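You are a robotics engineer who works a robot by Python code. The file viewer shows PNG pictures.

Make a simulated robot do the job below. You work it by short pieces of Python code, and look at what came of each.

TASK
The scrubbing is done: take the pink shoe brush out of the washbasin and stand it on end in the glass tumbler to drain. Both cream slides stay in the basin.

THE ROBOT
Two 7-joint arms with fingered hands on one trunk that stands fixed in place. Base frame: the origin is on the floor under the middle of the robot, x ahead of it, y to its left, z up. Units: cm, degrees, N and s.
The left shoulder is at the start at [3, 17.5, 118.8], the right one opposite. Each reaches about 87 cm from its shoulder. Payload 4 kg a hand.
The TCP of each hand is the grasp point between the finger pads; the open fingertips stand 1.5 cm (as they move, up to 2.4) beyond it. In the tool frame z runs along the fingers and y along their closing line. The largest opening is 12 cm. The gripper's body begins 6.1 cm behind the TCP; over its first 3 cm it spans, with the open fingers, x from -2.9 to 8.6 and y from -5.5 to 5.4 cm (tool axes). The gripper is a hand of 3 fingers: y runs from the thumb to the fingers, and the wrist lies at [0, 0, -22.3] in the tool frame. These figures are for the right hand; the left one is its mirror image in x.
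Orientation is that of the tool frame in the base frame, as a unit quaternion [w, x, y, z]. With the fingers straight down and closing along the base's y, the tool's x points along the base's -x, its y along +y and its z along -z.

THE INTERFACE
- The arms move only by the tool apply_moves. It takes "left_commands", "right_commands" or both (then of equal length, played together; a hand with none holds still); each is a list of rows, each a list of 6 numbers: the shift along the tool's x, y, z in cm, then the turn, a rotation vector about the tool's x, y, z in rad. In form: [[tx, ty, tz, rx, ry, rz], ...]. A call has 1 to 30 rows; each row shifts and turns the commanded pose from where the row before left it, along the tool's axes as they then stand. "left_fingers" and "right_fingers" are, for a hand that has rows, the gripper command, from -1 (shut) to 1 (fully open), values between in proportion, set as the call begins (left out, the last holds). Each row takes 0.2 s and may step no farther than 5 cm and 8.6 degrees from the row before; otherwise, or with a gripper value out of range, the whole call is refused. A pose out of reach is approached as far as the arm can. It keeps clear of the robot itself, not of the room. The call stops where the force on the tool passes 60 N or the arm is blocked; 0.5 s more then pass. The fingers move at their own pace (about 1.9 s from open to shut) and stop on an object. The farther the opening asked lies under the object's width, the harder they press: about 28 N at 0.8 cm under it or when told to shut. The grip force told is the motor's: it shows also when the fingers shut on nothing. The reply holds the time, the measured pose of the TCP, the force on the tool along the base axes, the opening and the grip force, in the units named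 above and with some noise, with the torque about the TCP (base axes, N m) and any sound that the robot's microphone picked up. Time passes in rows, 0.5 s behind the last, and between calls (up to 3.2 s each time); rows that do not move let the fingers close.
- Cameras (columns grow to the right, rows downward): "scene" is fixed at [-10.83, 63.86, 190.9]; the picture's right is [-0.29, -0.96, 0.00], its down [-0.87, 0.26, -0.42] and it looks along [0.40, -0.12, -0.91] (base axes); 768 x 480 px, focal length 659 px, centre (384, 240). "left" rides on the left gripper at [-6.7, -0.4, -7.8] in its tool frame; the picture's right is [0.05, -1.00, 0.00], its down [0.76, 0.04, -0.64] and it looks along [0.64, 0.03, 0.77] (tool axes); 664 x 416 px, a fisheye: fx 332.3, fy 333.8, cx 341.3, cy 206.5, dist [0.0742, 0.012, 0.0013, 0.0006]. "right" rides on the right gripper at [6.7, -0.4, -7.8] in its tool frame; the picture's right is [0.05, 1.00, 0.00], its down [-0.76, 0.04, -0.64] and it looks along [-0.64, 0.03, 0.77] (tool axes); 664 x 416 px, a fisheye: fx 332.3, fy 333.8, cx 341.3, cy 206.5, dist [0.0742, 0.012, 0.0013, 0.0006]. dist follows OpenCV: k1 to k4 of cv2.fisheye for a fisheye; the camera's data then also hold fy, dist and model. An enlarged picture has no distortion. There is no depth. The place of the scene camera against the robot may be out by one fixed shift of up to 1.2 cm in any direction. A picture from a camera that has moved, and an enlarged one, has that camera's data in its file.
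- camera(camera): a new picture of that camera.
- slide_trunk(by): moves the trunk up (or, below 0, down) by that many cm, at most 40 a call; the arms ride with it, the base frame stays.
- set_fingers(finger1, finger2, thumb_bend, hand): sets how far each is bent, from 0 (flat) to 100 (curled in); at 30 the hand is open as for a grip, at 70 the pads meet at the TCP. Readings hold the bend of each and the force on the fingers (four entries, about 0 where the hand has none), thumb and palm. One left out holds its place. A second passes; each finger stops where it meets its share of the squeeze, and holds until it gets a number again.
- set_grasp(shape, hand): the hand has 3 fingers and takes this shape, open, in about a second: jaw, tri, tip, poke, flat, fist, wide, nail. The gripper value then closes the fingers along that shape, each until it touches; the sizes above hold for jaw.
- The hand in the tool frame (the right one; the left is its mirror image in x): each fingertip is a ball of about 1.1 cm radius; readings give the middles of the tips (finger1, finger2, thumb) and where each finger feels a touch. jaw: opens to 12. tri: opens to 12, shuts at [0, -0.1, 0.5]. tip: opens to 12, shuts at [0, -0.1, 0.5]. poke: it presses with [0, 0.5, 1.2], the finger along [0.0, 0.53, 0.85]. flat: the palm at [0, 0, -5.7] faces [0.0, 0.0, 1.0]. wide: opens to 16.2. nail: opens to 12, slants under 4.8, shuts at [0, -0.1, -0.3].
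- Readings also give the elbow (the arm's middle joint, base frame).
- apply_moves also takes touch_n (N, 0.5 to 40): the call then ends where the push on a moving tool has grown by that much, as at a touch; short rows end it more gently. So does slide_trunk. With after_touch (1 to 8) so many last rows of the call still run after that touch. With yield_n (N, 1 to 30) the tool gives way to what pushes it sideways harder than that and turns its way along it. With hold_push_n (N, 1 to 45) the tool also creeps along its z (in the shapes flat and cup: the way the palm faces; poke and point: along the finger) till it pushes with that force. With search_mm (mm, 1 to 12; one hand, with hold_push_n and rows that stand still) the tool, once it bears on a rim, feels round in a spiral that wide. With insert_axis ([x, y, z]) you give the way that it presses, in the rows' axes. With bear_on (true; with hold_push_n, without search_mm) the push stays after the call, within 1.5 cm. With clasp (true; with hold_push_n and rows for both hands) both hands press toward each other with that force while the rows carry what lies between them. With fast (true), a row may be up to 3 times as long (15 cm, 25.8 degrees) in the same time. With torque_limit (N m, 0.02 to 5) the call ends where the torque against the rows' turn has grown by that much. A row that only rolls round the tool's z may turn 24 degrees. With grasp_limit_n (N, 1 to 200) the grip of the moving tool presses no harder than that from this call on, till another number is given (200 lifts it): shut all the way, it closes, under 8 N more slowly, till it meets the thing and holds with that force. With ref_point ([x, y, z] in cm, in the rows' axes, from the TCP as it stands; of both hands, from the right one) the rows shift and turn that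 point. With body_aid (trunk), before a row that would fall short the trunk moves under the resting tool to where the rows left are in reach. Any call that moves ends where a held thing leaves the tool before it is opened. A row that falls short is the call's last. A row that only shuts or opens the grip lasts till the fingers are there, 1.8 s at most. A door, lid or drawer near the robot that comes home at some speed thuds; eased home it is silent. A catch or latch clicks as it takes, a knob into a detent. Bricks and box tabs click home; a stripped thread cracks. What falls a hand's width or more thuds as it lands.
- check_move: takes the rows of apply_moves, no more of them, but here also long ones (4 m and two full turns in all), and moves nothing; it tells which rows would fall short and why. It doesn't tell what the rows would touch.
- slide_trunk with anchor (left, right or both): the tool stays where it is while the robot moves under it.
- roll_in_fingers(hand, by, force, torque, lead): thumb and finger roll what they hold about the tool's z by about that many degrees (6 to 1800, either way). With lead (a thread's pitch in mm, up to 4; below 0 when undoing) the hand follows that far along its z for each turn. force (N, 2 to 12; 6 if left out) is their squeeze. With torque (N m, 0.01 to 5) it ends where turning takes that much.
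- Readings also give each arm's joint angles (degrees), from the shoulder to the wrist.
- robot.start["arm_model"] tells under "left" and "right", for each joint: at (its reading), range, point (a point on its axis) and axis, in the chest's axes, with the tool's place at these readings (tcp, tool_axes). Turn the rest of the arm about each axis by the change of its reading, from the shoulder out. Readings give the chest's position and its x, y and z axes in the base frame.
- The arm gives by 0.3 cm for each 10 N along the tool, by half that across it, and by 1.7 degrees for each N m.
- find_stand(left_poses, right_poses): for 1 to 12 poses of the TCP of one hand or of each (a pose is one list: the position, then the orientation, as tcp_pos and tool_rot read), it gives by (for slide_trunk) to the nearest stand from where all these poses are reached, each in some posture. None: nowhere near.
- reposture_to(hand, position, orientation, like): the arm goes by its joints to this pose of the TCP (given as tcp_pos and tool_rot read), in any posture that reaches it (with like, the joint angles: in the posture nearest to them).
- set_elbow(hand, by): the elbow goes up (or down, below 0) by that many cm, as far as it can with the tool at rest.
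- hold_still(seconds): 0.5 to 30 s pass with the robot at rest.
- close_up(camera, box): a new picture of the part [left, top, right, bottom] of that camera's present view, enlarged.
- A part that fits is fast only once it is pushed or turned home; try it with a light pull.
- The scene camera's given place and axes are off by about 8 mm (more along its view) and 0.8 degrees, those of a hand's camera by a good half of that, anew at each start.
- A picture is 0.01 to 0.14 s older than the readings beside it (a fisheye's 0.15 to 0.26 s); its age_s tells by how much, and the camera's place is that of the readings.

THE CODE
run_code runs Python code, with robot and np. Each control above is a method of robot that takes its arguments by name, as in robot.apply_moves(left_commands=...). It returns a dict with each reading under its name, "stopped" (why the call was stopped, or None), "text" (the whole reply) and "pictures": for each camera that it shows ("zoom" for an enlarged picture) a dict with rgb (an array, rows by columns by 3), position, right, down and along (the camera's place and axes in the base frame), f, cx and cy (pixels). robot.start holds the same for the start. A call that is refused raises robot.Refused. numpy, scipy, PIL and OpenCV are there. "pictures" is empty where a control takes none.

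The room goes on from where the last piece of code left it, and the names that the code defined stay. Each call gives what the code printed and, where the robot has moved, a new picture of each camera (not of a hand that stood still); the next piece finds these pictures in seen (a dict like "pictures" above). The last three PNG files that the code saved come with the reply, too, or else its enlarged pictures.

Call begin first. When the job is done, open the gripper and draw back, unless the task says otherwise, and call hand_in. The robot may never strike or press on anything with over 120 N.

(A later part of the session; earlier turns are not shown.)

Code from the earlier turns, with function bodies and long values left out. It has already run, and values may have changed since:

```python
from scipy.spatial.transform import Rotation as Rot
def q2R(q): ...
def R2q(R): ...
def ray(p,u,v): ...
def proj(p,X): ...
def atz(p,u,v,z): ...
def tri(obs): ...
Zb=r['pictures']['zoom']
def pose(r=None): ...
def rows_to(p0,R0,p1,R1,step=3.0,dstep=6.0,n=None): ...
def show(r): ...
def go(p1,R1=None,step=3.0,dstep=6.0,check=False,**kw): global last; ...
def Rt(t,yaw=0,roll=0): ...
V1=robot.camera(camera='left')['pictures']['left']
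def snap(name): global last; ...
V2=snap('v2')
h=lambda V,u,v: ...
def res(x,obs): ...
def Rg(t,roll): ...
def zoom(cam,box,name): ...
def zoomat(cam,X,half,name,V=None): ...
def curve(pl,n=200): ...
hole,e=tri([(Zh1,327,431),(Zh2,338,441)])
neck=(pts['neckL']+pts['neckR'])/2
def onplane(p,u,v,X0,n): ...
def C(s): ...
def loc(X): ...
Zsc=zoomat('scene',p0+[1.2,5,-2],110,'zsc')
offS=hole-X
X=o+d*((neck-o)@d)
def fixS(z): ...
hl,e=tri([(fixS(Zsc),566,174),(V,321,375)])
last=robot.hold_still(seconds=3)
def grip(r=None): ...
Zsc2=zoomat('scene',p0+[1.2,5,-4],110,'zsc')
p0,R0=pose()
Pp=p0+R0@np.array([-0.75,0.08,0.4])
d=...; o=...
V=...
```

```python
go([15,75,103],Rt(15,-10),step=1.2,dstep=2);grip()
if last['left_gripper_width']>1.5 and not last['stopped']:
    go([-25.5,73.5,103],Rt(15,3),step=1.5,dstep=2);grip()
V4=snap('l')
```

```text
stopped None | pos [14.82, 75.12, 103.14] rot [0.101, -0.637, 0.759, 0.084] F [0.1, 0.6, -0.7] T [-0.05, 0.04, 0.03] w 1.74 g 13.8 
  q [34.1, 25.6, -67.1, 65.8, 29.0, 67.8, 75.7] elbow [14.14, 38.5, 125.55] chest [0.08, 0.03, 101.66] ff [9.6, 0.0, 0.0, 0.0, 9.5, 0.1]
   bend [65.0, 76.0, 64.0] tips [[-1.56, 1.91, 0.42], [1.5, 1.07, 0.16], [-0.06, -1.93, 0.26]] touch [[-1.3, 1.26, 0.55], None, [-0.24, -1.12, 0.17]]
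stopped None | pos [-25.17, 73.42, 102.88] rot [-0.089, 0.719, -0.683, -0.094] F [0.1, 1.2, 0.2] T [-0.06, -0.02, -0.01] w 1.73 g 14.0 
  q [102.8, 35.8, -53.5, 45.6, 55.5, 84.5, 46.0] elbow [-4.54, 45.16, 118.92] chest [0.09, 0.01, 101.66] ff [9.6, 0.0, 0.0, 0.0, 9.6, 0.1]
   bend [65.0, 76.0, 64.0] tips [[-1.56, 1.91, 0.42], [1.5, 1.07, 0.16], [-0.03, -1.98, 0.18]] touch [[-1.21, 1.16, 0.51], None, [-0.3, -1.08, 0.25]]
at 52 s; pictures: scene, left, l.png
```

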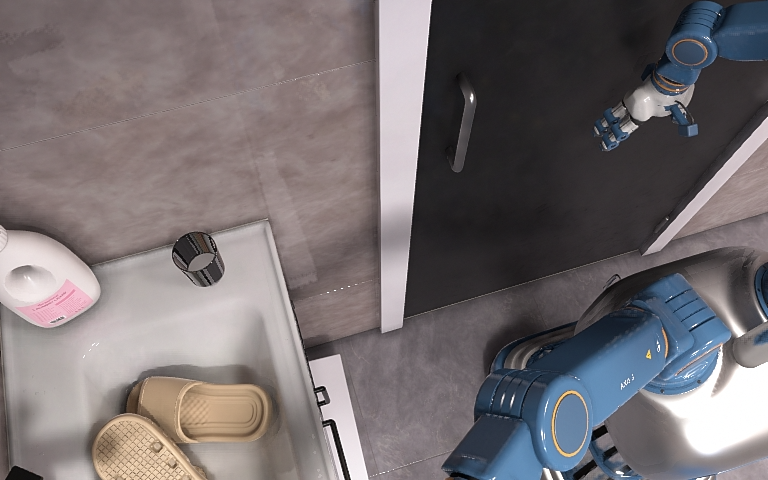

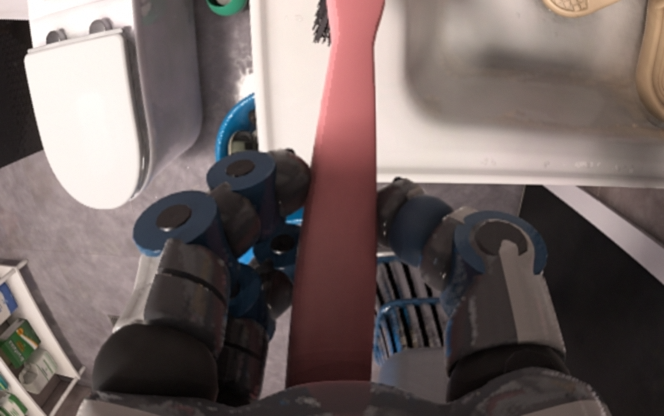

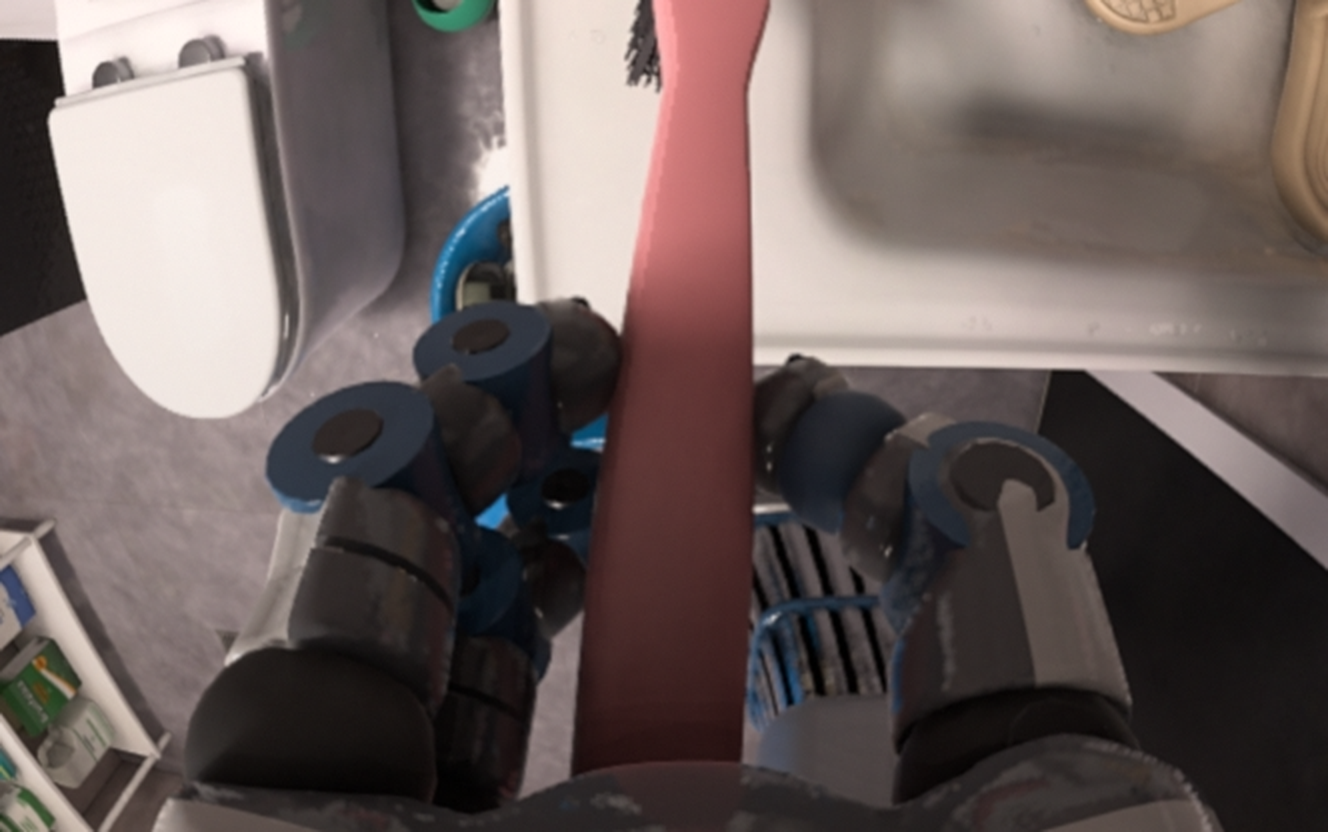

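```python
def fitneck(V,uL,uR,v,Lp=5.7):
    p0,R0=pose()
    Pp=p0+R0@np.array([-0.75,0.05,0.38])
    o,d=ray(V,(uL+uR)/2,v)
    bb=2*(o-Pp)@d;cc_=(o-Pp)@(o-Pp)-Lp*Lp;t=(-bb+np.sqrt(max(0,bb*bb-4*cc_)))/2
    N=o+d*t;bd=(N-Pp)/Lp
    ang=np.arccos(ray(V,uL,v)[1]@ray(V,uR,v)[1])
    print('neck',N,'dist',round(t,2),'width',round(ang*t,2),'dir',bd,'tool',R0.T@bd,'pitch(top face)',np.degrees(np.arcsin(bd[2])).round(1),'tip',Pp+bd*17.1)
fitneck(V4,331,374,47)
Zn=zoom('left',[270,0,430,100],'zn')
print([atz(V4,(u-.5)/2,(v-.5)/2,83.8) for u,v in [(500,0),(515,290),(810,0),(815,130),(800,362),(1000,367),(1000,250)]])
```

```text
neck [-24.87  78.32  98.73] dist 13.26 width 1.62 dir [ 0.07  0.71 -0.7 ] tool [-0.51 -0.11  0.85] pitch(top face) -44.1 tip [-24.08  86.47  90.79]
[array([-32.84,  82.89,  83.8 ]), array([-32.95,  70.67,  83.8 ]), array([-20.48,  82.69,  83.8 ]), array([-20.11,  77.47,  83.8 ]), array([-20.19,  67.3 ,  83.8 ]), array([-10.37,  67.22,  83.8 ]), array([-11.34,  72.81,  83.8 ])]
at 52 s; pictures: zn.png
```

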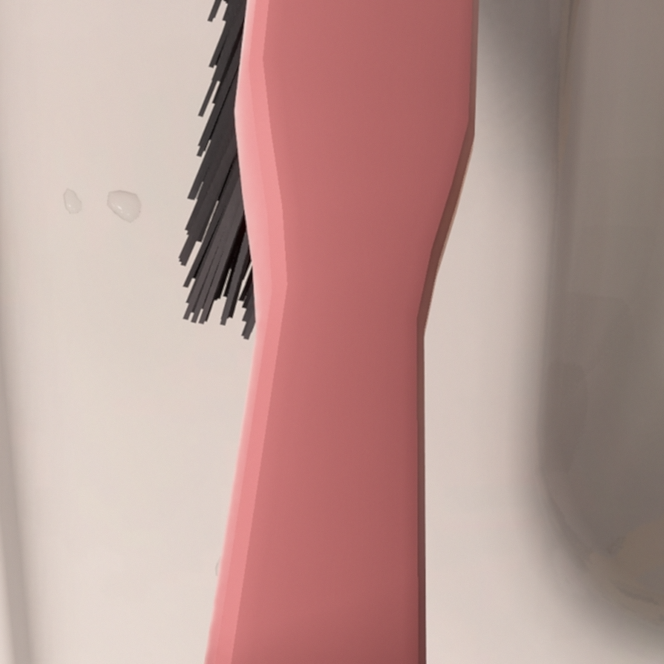

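```python
def Rl(t,roll=0,yaw=0):
    return Rot.from_euler('z',yaw,degrees=True).as_matrix()@Rot.from_euler('y',roll,degrees=True).as_matrix()@Rt(t)
go([-27,75,97],Rl(40,-12,4),step=0.7,dstep=2);grip()
go([-27,75,93.5],Rl(40,-12,4),step=0.5,touch_n=2.5);grip()
V4=snap('l');print(last['left_mean force'],last['left_torque'])
Zn=zoom('left',[270,0,430,100],'zn')
```

```text
stopped None | pos [-27.16, 74.97, 96.96] rot [-0.305, 0.708, -0.61, -0.182] F [0.8, 0.8, -1.0] T [-0.02, 0.0, 0.01] w 1.72 g 13.8 
  q [104.4, 31.8, -44.6, 74.8, 83.9, 64.2, 19.5] elbow [-4.51, 44.14, 120.59] chest [-0.09, 0.0, 101.77] ff [10.5, 0.1, 0.1, 0.1, 10.5, 0.1]
   bend [65.0, 77.0, 64.0] tips [[-1.6, 1.87, 0.37], [1.5, 1.09, 0.1], [-0.05, -1.9, 0.13]] touch [[-1.3, 1.22, 0.52], None, [-0.32, -1.13, 0.14]]
stopped None | pos [-26.85, 75.1, 93.59] rot [-0.303, 0.709, -0.611, -0.182] F [0.2, 0.2, -1.0] T [-0.1, 0.0, 0.02] w 1.72 g 14.0 
  q [104.1, 33.9, -42.8, 77.3, 86.8, 61.5, 15.4] elbow [-4.3, 44.71, 119.74] chest [-0.07, 0.0, 101.77] ff [10.8, 0.0, 0.1, 0.0, 10.6, 0.2]
   bend [65.0, 77.0, 64.0] tips [[-1.44, 1.87, 0.44], [1.5, 1.09, 0.1], [-0.05, -1.9, 0.13]] touch [[-1.27, 1.14, 0.58], None, [-0.26, -1.15, 0.23]]
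[-0.29, 0.17, -0.74] [-0.02, 0.03, 0.0]
at 58 s; pictures: scene, left, l.png, zn.png
```

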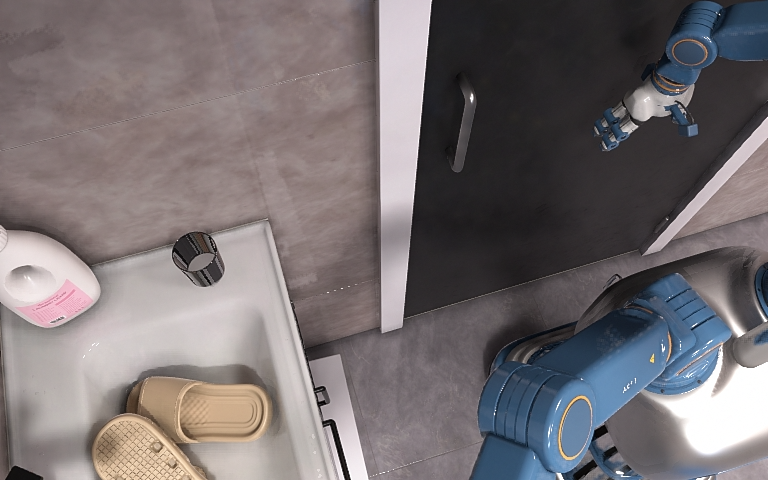

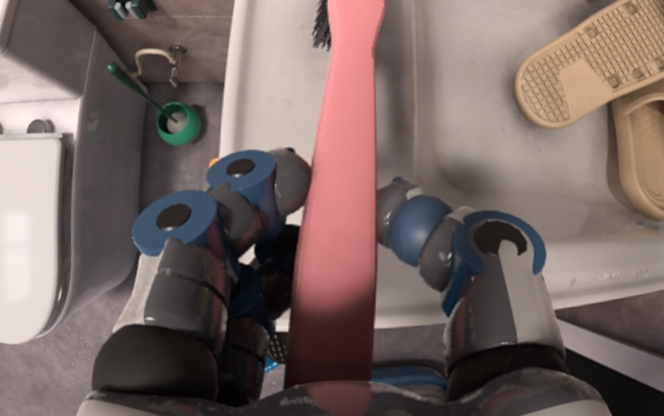

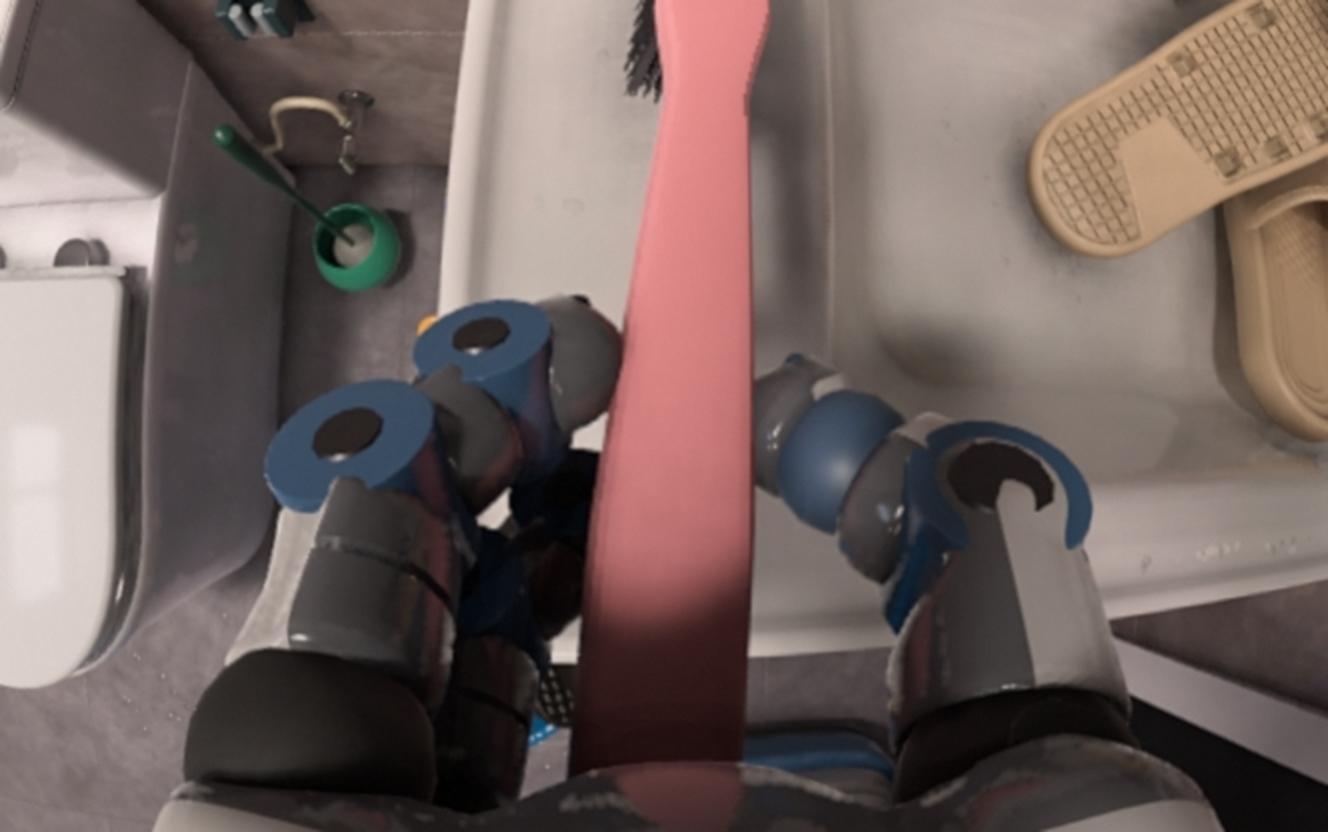

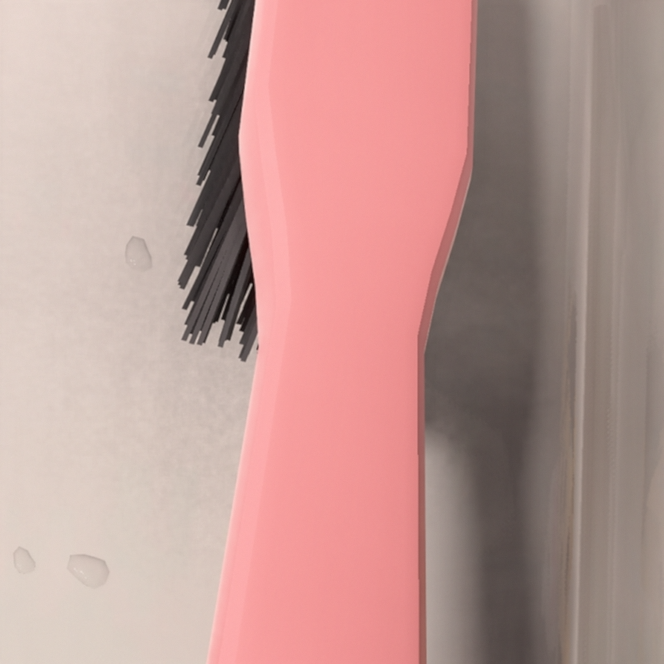

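```python
fitneck(V4,331,374,52)
print(tri([(Zn,137,253),]+[(V4,575/2,207/2)])[0] if False else '')
go([-27,75,91.3],Rl(40,-12,6),step=0.4,touch_n=2.5);grip()
V4=snap('l');print(last['left_mean force'],last['left_torque'])
Zn=zoom('left',[270,0,430,100],'zn')
```

```text
neck [-26.37  81.15  91.64] dist 13.62 width 1.67 dir [ 0.11  0.92 -0.38] tool [-0.44 -0.09  0.89] pitch(top face) -22.2 tip [-25.13  91.63  87.33]

stopped None | pos [-27.23, 74.9, 91.16] rot [-0.298, 0.717, -0.602, -0.188] F [-0.1, 0.5, -0.2] T [0.0, 0.0, -0.03] w 1.72 g 14.1 
  q [103.8, 35.3, -41.8, 79.2, 89.2, 58.8, 13.0] elbow [-4.56, 45.32, 118.67] chest [-0.07, 0.0, 101.77] ff [10.7, 0.0, 0.0, 0.1, 10.7, 0.1]
   bend [65.0, 77.0, 64.0] tips [[-1.44, 1.87, 0.44], [1.5, 1.09, 0.1], [-0.08, -1.91, 0.31]] touch [[-1.34, 1.13, 0.46], None, [-0.33, -1.12, 0.1]]
[-0.42, -0.07, -0.53] [-0.03, -0.03, 0.04]
at 60 s; pictures: scene, left, l.png, zn.png
```

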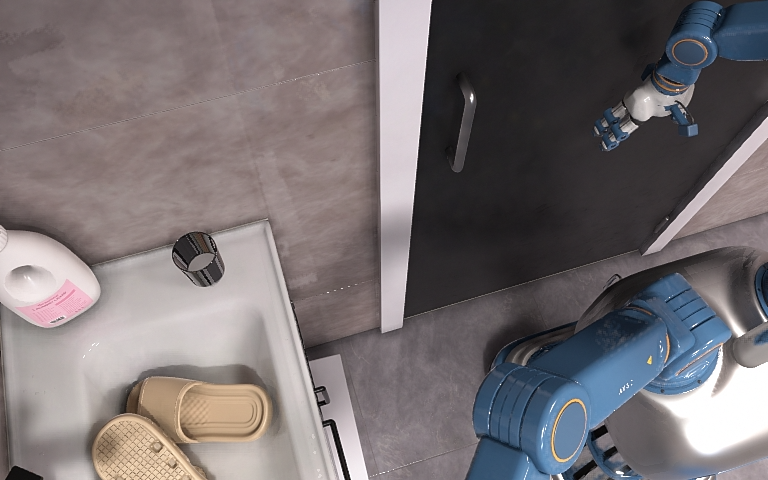

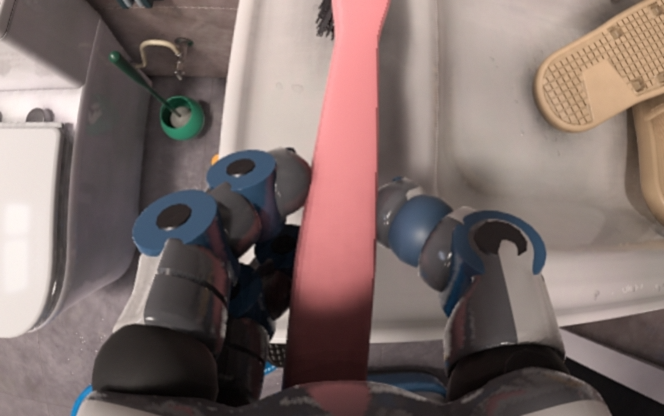

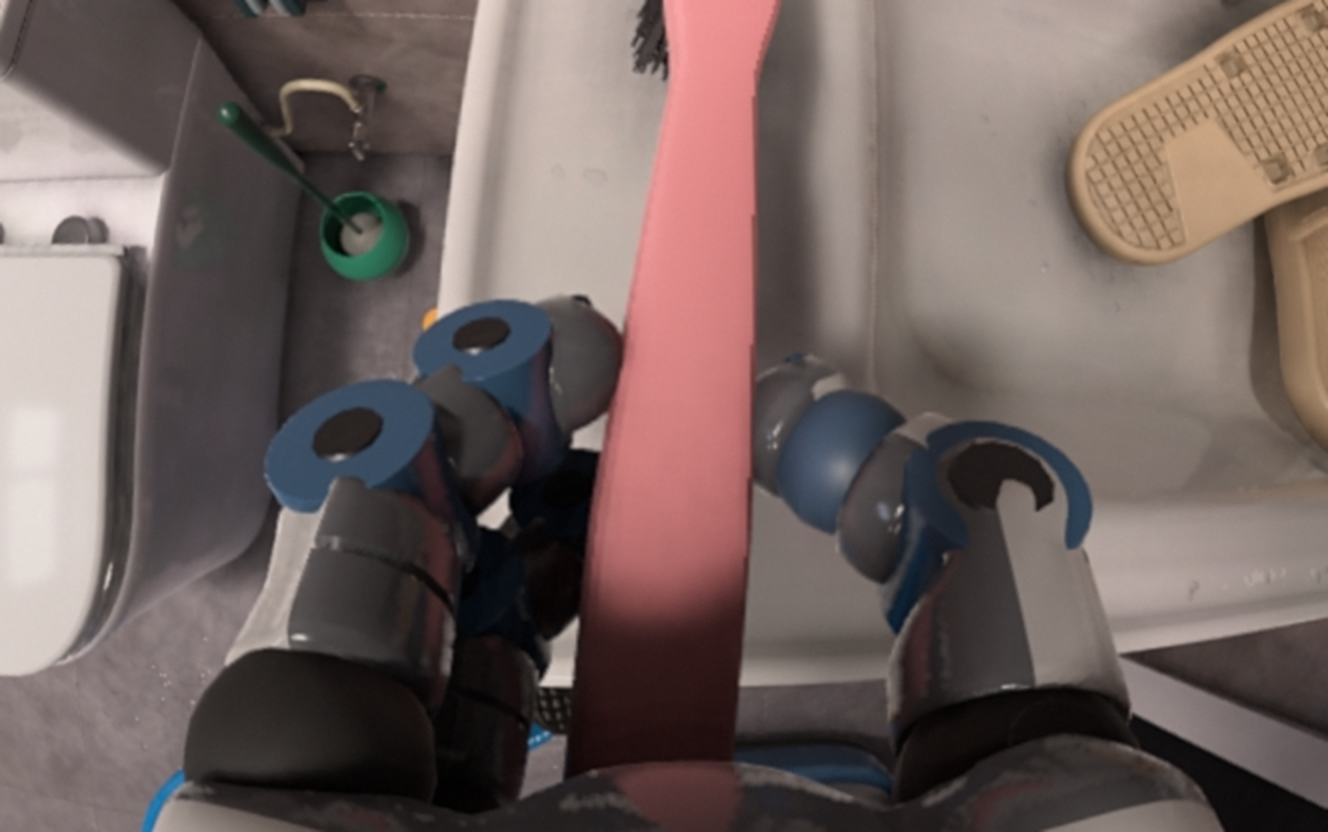

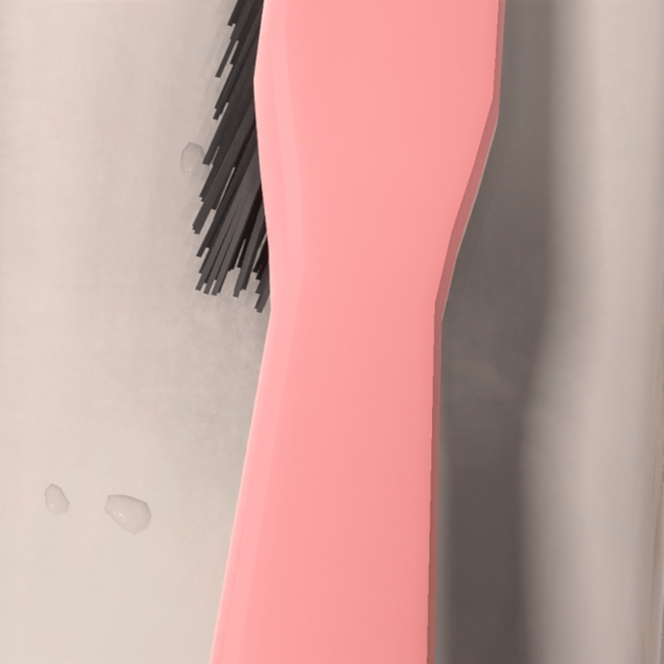

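```python
last=robot.set_fingers(finger2=56,hand='left');show(last);grip()
V5=snap('l');Zn5=zoom('left',[270,0,430,100],'zn');show(last);grip()
```

```text
stopped None | pos [-27.2, 74.92, 91.25] rot [-0.297, 0.719, -0.599, -0.19] F [1.0, 0.2, -1.0] T [-0.03, 0.05, 0.01] w 2.67 g 10.8 
  q [103.6, 35.0, -41.9, 79.7, 89.2, 58.3, 13.2] elbow [-4.23, 45.28, 119.14] chest [-0.07, -0.01, 101.77] ff [10.5, 0.0, 0.1, 0.1, 10.4, 0.1]
   bend [65.0, 66.0, 64.0] tips [[-1.52, 1.88, 0.53], [1.5, 1.88, 0.29], [-0.08, -1.91, 0.31]] touch [[-1.16, 1.24, 0.57], None, [-0.36, -1.02, 0.13]]
stopped None | pos [-27.19, 74.92, 91.24] rot [-0.298, 0.719, -0.599, -0.189] F [1.1, -0.2, 0.1] T [-0.02, 0.02, -0.01] w 2.67 g 10.5 
  q [103.6, 35.1, -41.9, 79.7, 89.2, 58.3, 13.2] elbow [-4.23, 45.28, 119.14] chest [-0.07, 0.0, 101.77] ff [10.5, 0.0, 0.0, 0.1, 10.4, 0.1]
   bend [65.0, 64.0, 64.0] tips [[-1.52, 1.88, 0.53], [1.51, 2.15, 0.22], [-0.08, -1.91, 0.31]] touch [[-1.19, 1.14, 0.48], None, [-0.21, -1.1, 0.22]]
at 61 s; pictures: scene, left, l.png, zn.png
```

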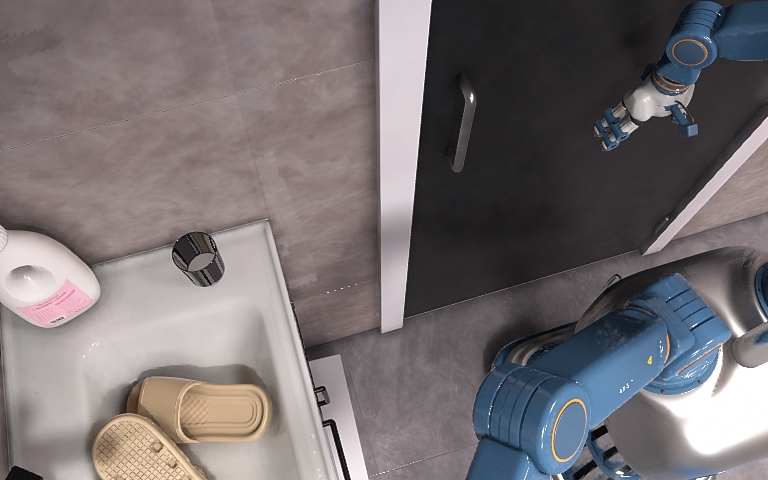

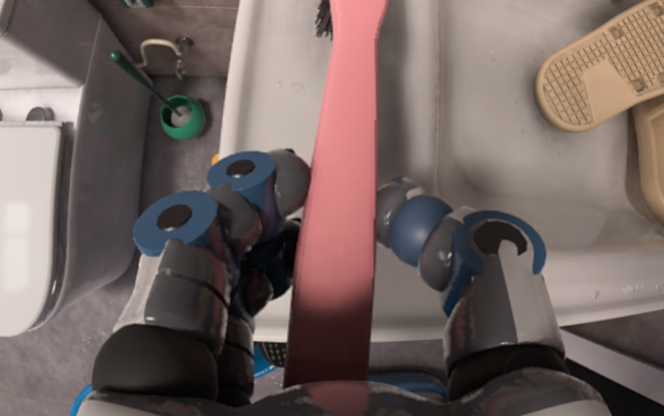

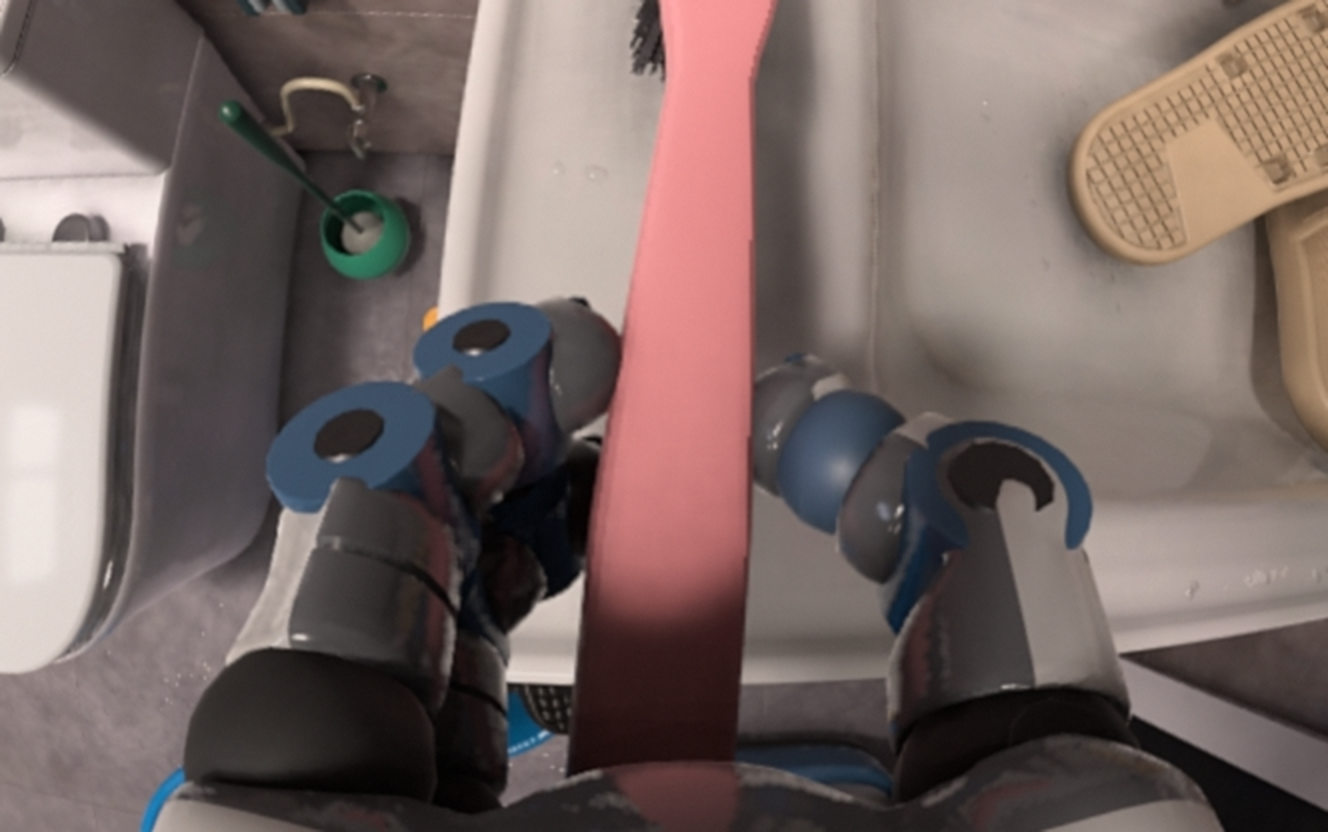

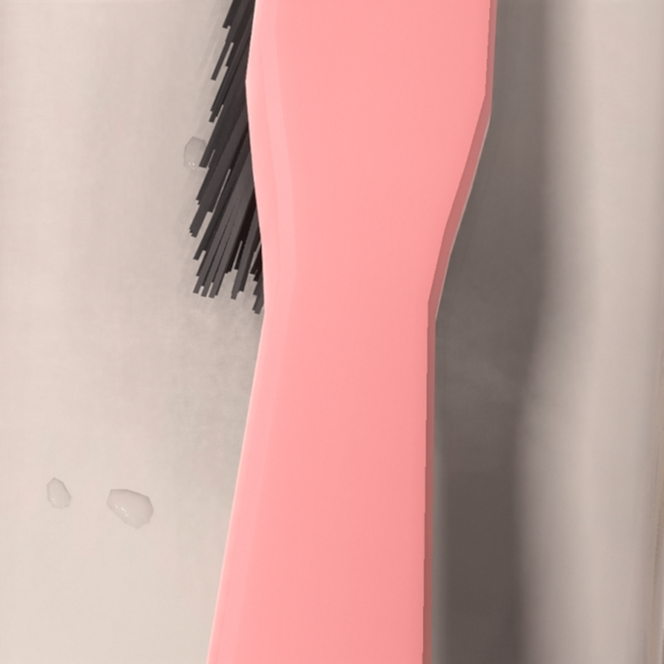

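```python
last=robot.hold_still(seconds=1.5);grip()
go([-27,74.2,88.3],Rl(28,-8,5),step=0.4,dstep=1.5,touch_n=3);grip()
V6=snap('l');print(last['left_mean force'],last['left_torque'])
Zn6=zoom('left',[230,0,430,125],'zn')
```

```text
bend [65.0, 64.0, 64.0] tips [[-1.52, 1.88, 0.53], [1.51, 2.15, 0.22], [-0.08, -1.91, 0.31]] touch [[-1.2, 1.24, 0.5], None, [-0.22, -1.12, 0.16]]
stopped None | pos [-26.97, 74.36, 88.32] rot [-0.214, 0.725, -0.641, -0.133] F [1.1, 0.3, 0.7] T [0.0, -0.02, 0.04] w 2.63 g 10.4 
  q [102.1, 40.2, -45.5, 71.0, 76.7, 62.0, 23.5] elbow [-4.44, 46.68, 116.71] chest [-0.08, 0.0, 101.77] ff [10.6, 0.1, 0.1, 0.0, 10.5, 0.0]
   bend [65.0, 64.0, 64.0] tips [[-1.48, 1.9, 0.39], [1.51, 2.15, 0.22], [-0.01, -2.0, 0.29]] touch [[-1.24, 1.07, 0.51], None, [-0.19, -1.11, 0.26]]
[0.13, 0.7, 0.52] [0.0, 0.03, 0.0]
at 66 s; pictures: scene, left, l.png, zn.png
```

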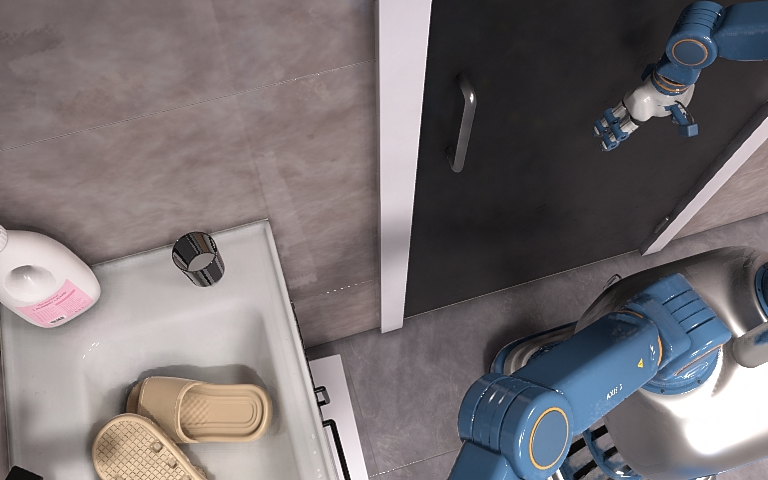

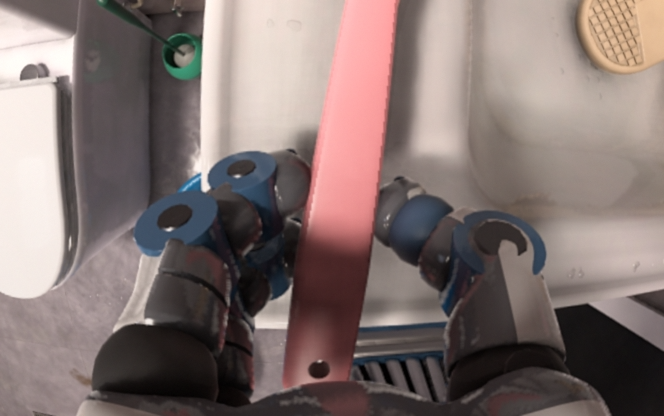

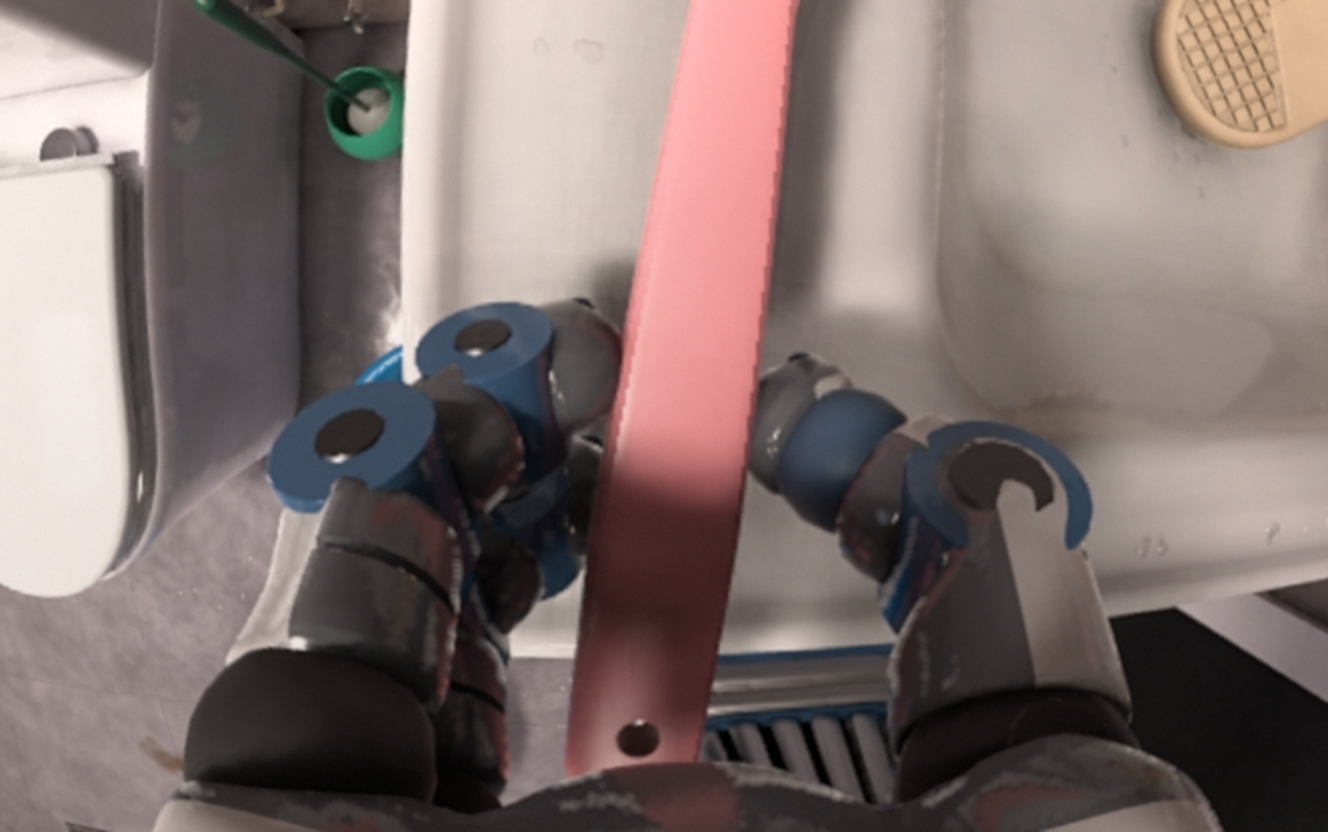

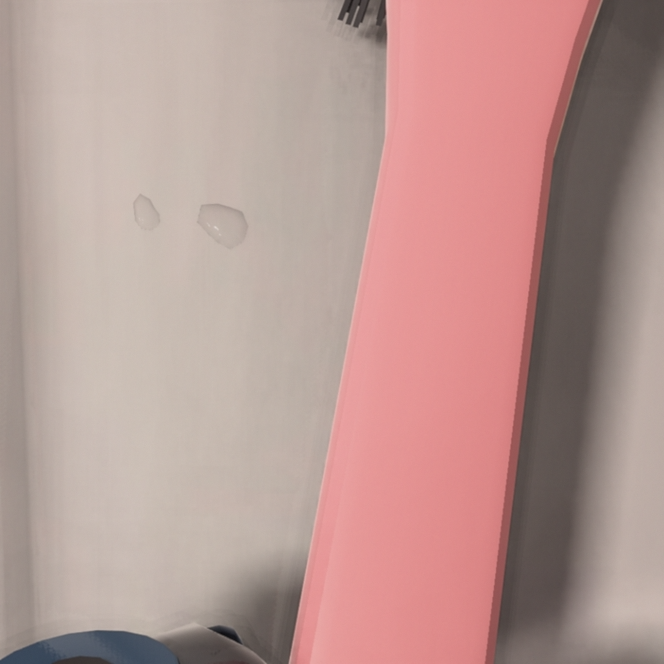

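```python
print('drop',tri([(Zn5,131,507),(Zn6,222,224)]),tri([(Zn5,58,494),(Zn6,146,212)]))
last=robot.set_fingers(finger2=52,hand='left');grip()
V6=snap('l');grip();Zn6=zoom('left',[230,0,430,125],'zn')
fitneck(Zn6,386,556,150)
```

```text
drop (array([-28.82,  80.96,  84.94]), [0.08, 0.08]) (array([-29.82,  81.3 ,  84.14]), [0.08, 0.08])
   bend [65.0, 54.0, 64.0] tips [[-1.48, 1.9, 0.39], [1.5, 3.37, 0.47], [-0.01, -2.0, 0.29]] touch [[-1.34, 1.03, 0.54], None, [-0.16, -1.19, 0.32]]
   bend [65.0, 53.0, 64.0] tips [[-1.48, 1.9, 0.39], [1.52, 3.73, 0.49], [-0.01, -2.0, 0.29]] touch [[-1.29, 1.18, 0.46], None, [-0.24, -1.13, 0.34]]
neck [-26.24  80.79  87.76] dist 11.59 width 1.68 dir [ 0.15  0.98 -0.1 ] tool [-0.79 -0.22  0.57] pitch(top face) -5.9 tip [-24.52  92.    86.58]
at 67 s; pictures: scene, l.png, zn.png
```

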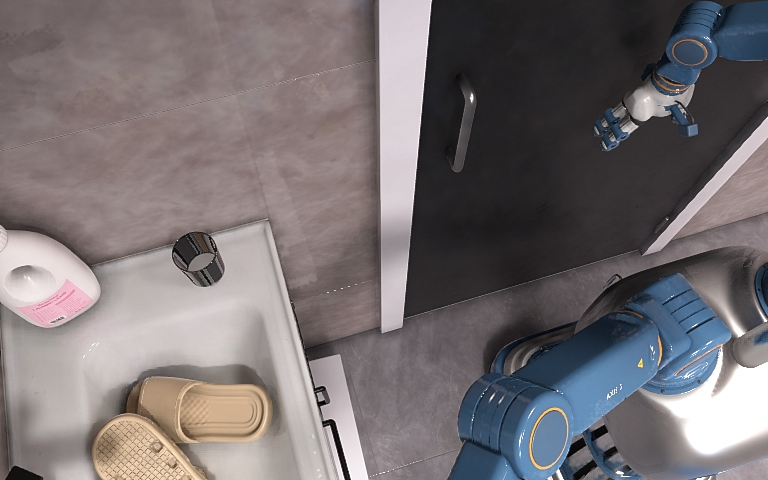

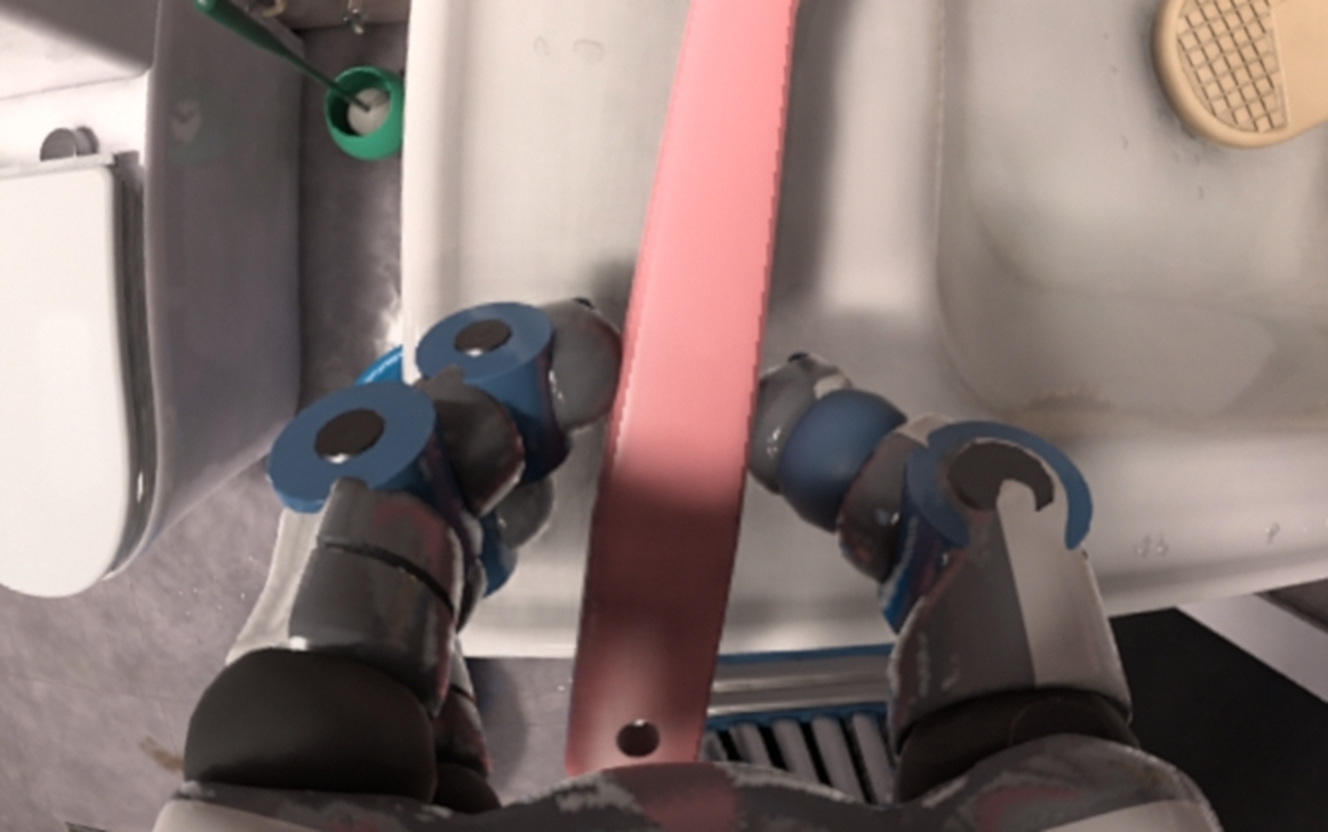

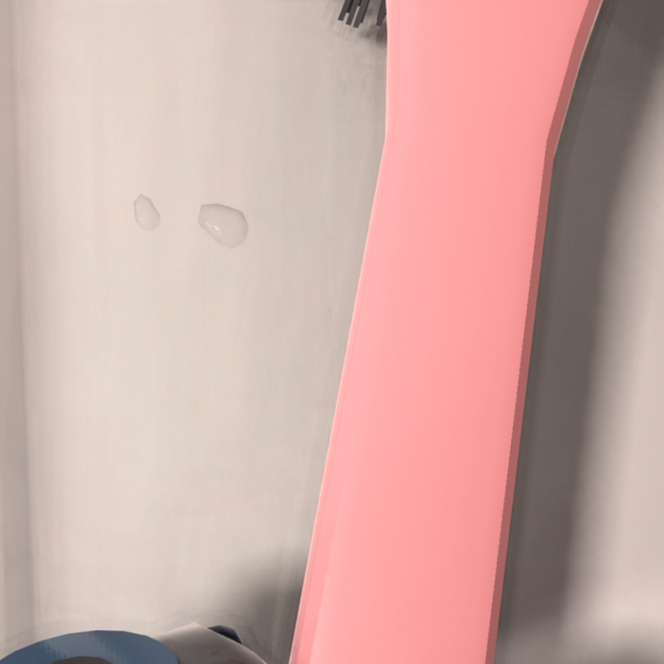

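```python
go([-26.8,72.8,86.8],Rl(20,-4,9),step=0.4,dstep=1.5,touch_n=3);grip()
go([-26.8,72.6,84.6],Rl(18,-4,9),step=0.2,dstep=1.5,touch_n=2);grip()
V6=snap('l');print(last['left_mean force'],last['left_torque'],last['left_tcp_pos']);grip()
```

```text
stopped None | pos [-26.74, 72.77, 86.75] rot [-0.137, 0.752, -0.636, -0.11] F [0.1, 0.9, 1.9] T [0.02, 0.02, -0.03] w 2.63 g 10.6 
  q [97.6, 41.5, -50.1, 70.4, 68.2, 61.5, 32.4] elbow [-2.87, 47.28, 115.86] chest [-0.07, -0.01, 101.77] ff [9.6, 1.2, 0.0, 0.1, 9.4, 0.1]
   bend [65.0, 52.0, 64.0] tips [[-1.48, 1.9, 0.39], [1.52, 3.73, 0.49], [-0.01, -2.0, 0.29]] touch [[-1.28, 1.17, 0.36], [2.06, 3.45, 1.77], [-0.26, -1.09, 0.3]]
stopped stopped in row 2 (left hand): the force on the tool changed by as much as was asked; the commanded pose now lies on the row's line, as far along as the tool got | pos [-26.86, 72.57, 86.95] rot [-0.136, 0.752, -0.635, -0.112] F [-1.4, -0.2, 2.8] T [-0.04, 0.12, 0.05] w 2.66 g 9.4 
  q [97.6, 41.4, -50.2, 70.5, 68.1, 61.3, 32.5] elbow [-2.95, 47.2, 115.81] chest [-0.07, -0.04, 101.77] ff [7.8, 3.3, 0.0, 0.1, 7.7, 0.0]
   bend [64.0, 52.0, 64.0] tips [[-1.48, 2.0, 0.5], [1.49, 3.75, 0.61], [-0.01, -1.87, 0.26]] touch [[-1.32, 1.17, 0.41], [2.12, 3.56, 1.76], [-0.34, -1.0, 0.34]]
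[-1.09, -0.2, 3.63] [-0.04, 0.13, 0.02] [-26.87, 72.58, 86.94]
   bend [64.0, 52.0, 65.0] tips [[-1.61, 1.98, 0.51], [1.49, 3.65, 0.6], [-0.01, -1.87, 0.26]] touch [[-1.27, 1.18, 0.4], [2.08, 3.5, 1.72], [-0.28, -0.96, 0.31]]
at 70 s; pictures: scene, left, l.png
```

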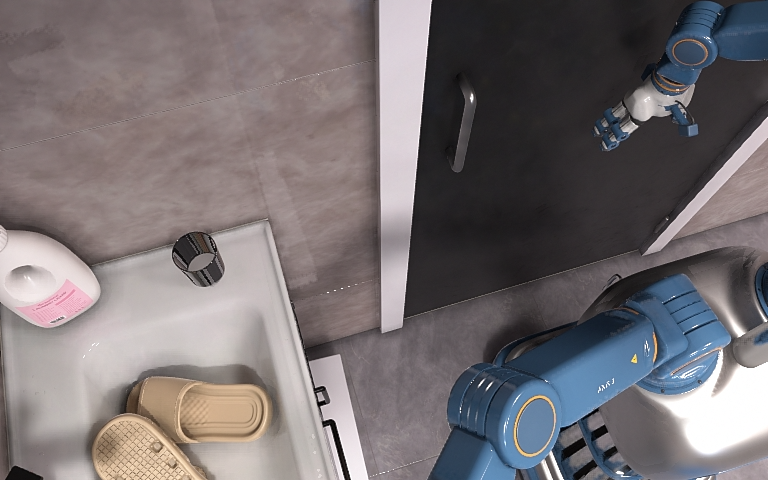

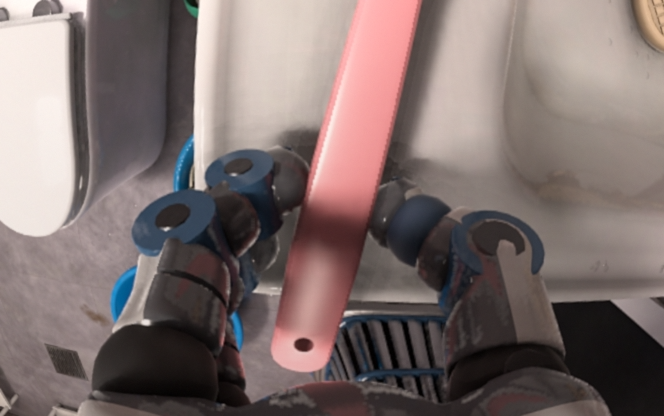

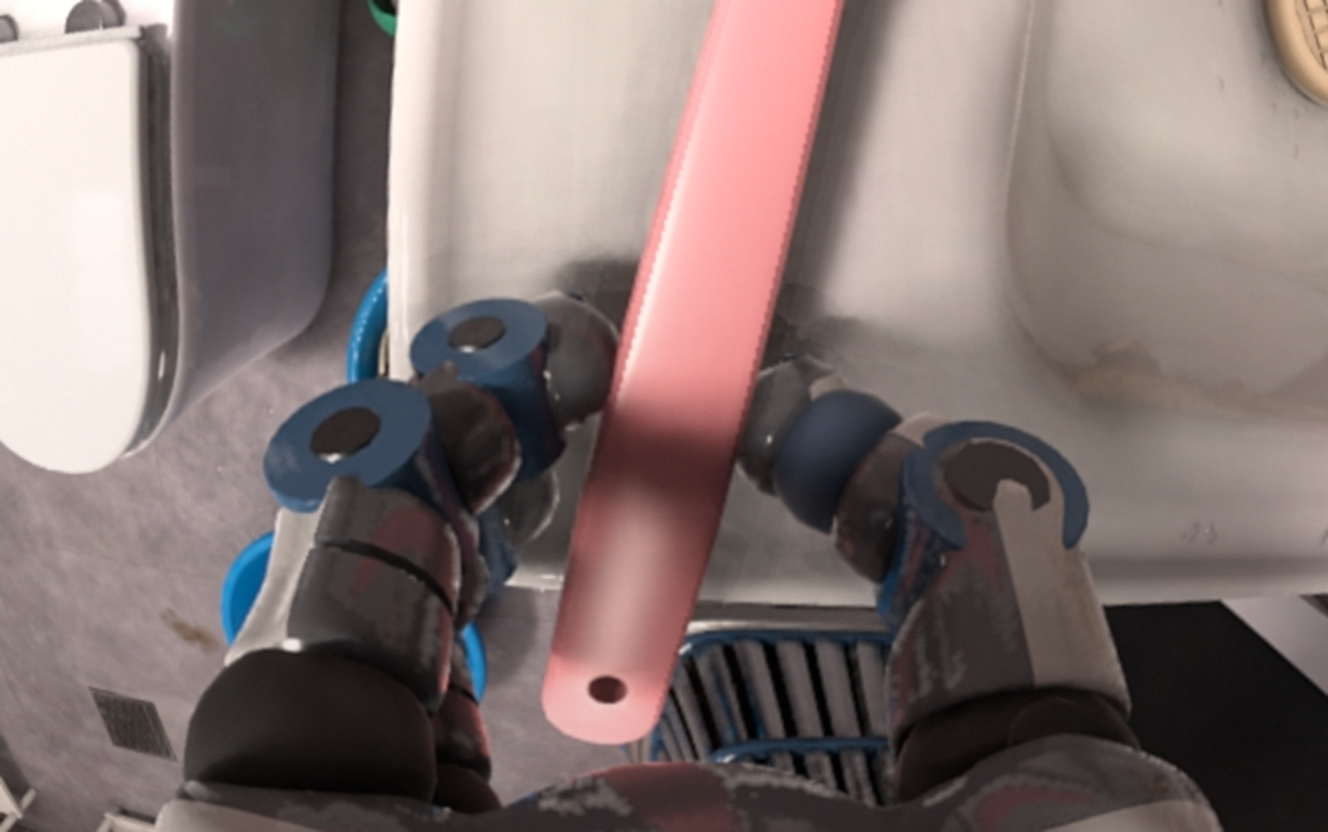

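```python
print([atz(V6,(u-.5)/2,(v-.5)/2,87.2) for u,v in [(778,0),(700,330),(607,690)]])
go([-26.8,72.8,86.9],Rl(9,2,10),step=0.3,dstep=1.5);grip()
go([-26.8,72.8,85.0],Rl(9,2,10),step=0.15,dstep=1.5,touch_n=1.8);grip()
V6=snap('l');print(last['left_mean force'],last['left_torque'],last['left_tcp_pos']);grip()
print([atz(V6,(u-.5)/2,(v-.5)/2,84.3) for u,v in [(400,100)]])
```

```text
[array([-26.27,  78.64,  87.2 ]), array([-26.79,  74.05,  87.2 ]), array([-27.71,  67.36,  87.2 ])]
stopped None | pos [-26.56, 72.72, 86.8] rot [-0.039, 0.763, -0.642, -0.068] F [-0.6, -0.7, 0.7] T [0.04, -0.01, 0.02] w 2.66 g 7.6 
  q [97.3, 47.4, -54.9, 56.8, 57.8, 70.7, 46.4] elbow [-3.17, 48.6, 112.79] chest [-0.07, -0.01, 101.77] ff [7.9, 0.1, 0.0, 0.1, 7.8, 0.0]
   bend [64.0, 52.0, 65.0] tips [[-1.61, 1.98, 0.51], [1.42, 3.85, 0.47], [0.03, -1.87, 0.25]] touch [[-1.29, 1.1, 0.43], None, [-0.33, -1.03, 0.31]]
stopped stopped in row 5 (left hand): the force on the tool changed by as much as was asked; the commanded pose now lies on the row's line, as far along as the tool got | pos [-26.78, 72.93, 86.25] rot [-0.039, 0.763, -0.642, -0.068] F [0.0, 0.2, 0.5] T [0.01, 0.01, 0.01] w 2.65 g 7.9 
  q [97.5, 47.9, -54.6, 56.6, 58.0, 70.3, 46.4] elbow [-3.32, 48.24, 112.75] chest [-0.07, -0.01, 101.77] ff [8.2, 0.0, 0.0, 0.0, 8.0, 0.1]
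   bend [64.0, 52.0, 65.0] tips [[-1.61, 1.98, 0.51], [1.42, 3.85, 0.47], [0.02, -1.82, 0.17]] touch [[-1.33, 1.17, 0.49], None, [-0.3, -0.86, 0.27]]
[0.23, 0.01, 1.07] [0.05, 0.0, 0.0] [-26.78, 72.93, 86.25]
   bend [64.0, 52.0, 65.0] tips [[-1.61, 1.98, 0.51], [1.42, 3.85, 0.47], [0.02, -1.82, 0.17]] touch [[-1.25, 1.23, 0.37], None, [-0.26, -0.87, 0.3]]
[array([-31.93,  76.91,  84.3 ])]
at 75 s; pictures: scene, left, l.png
```

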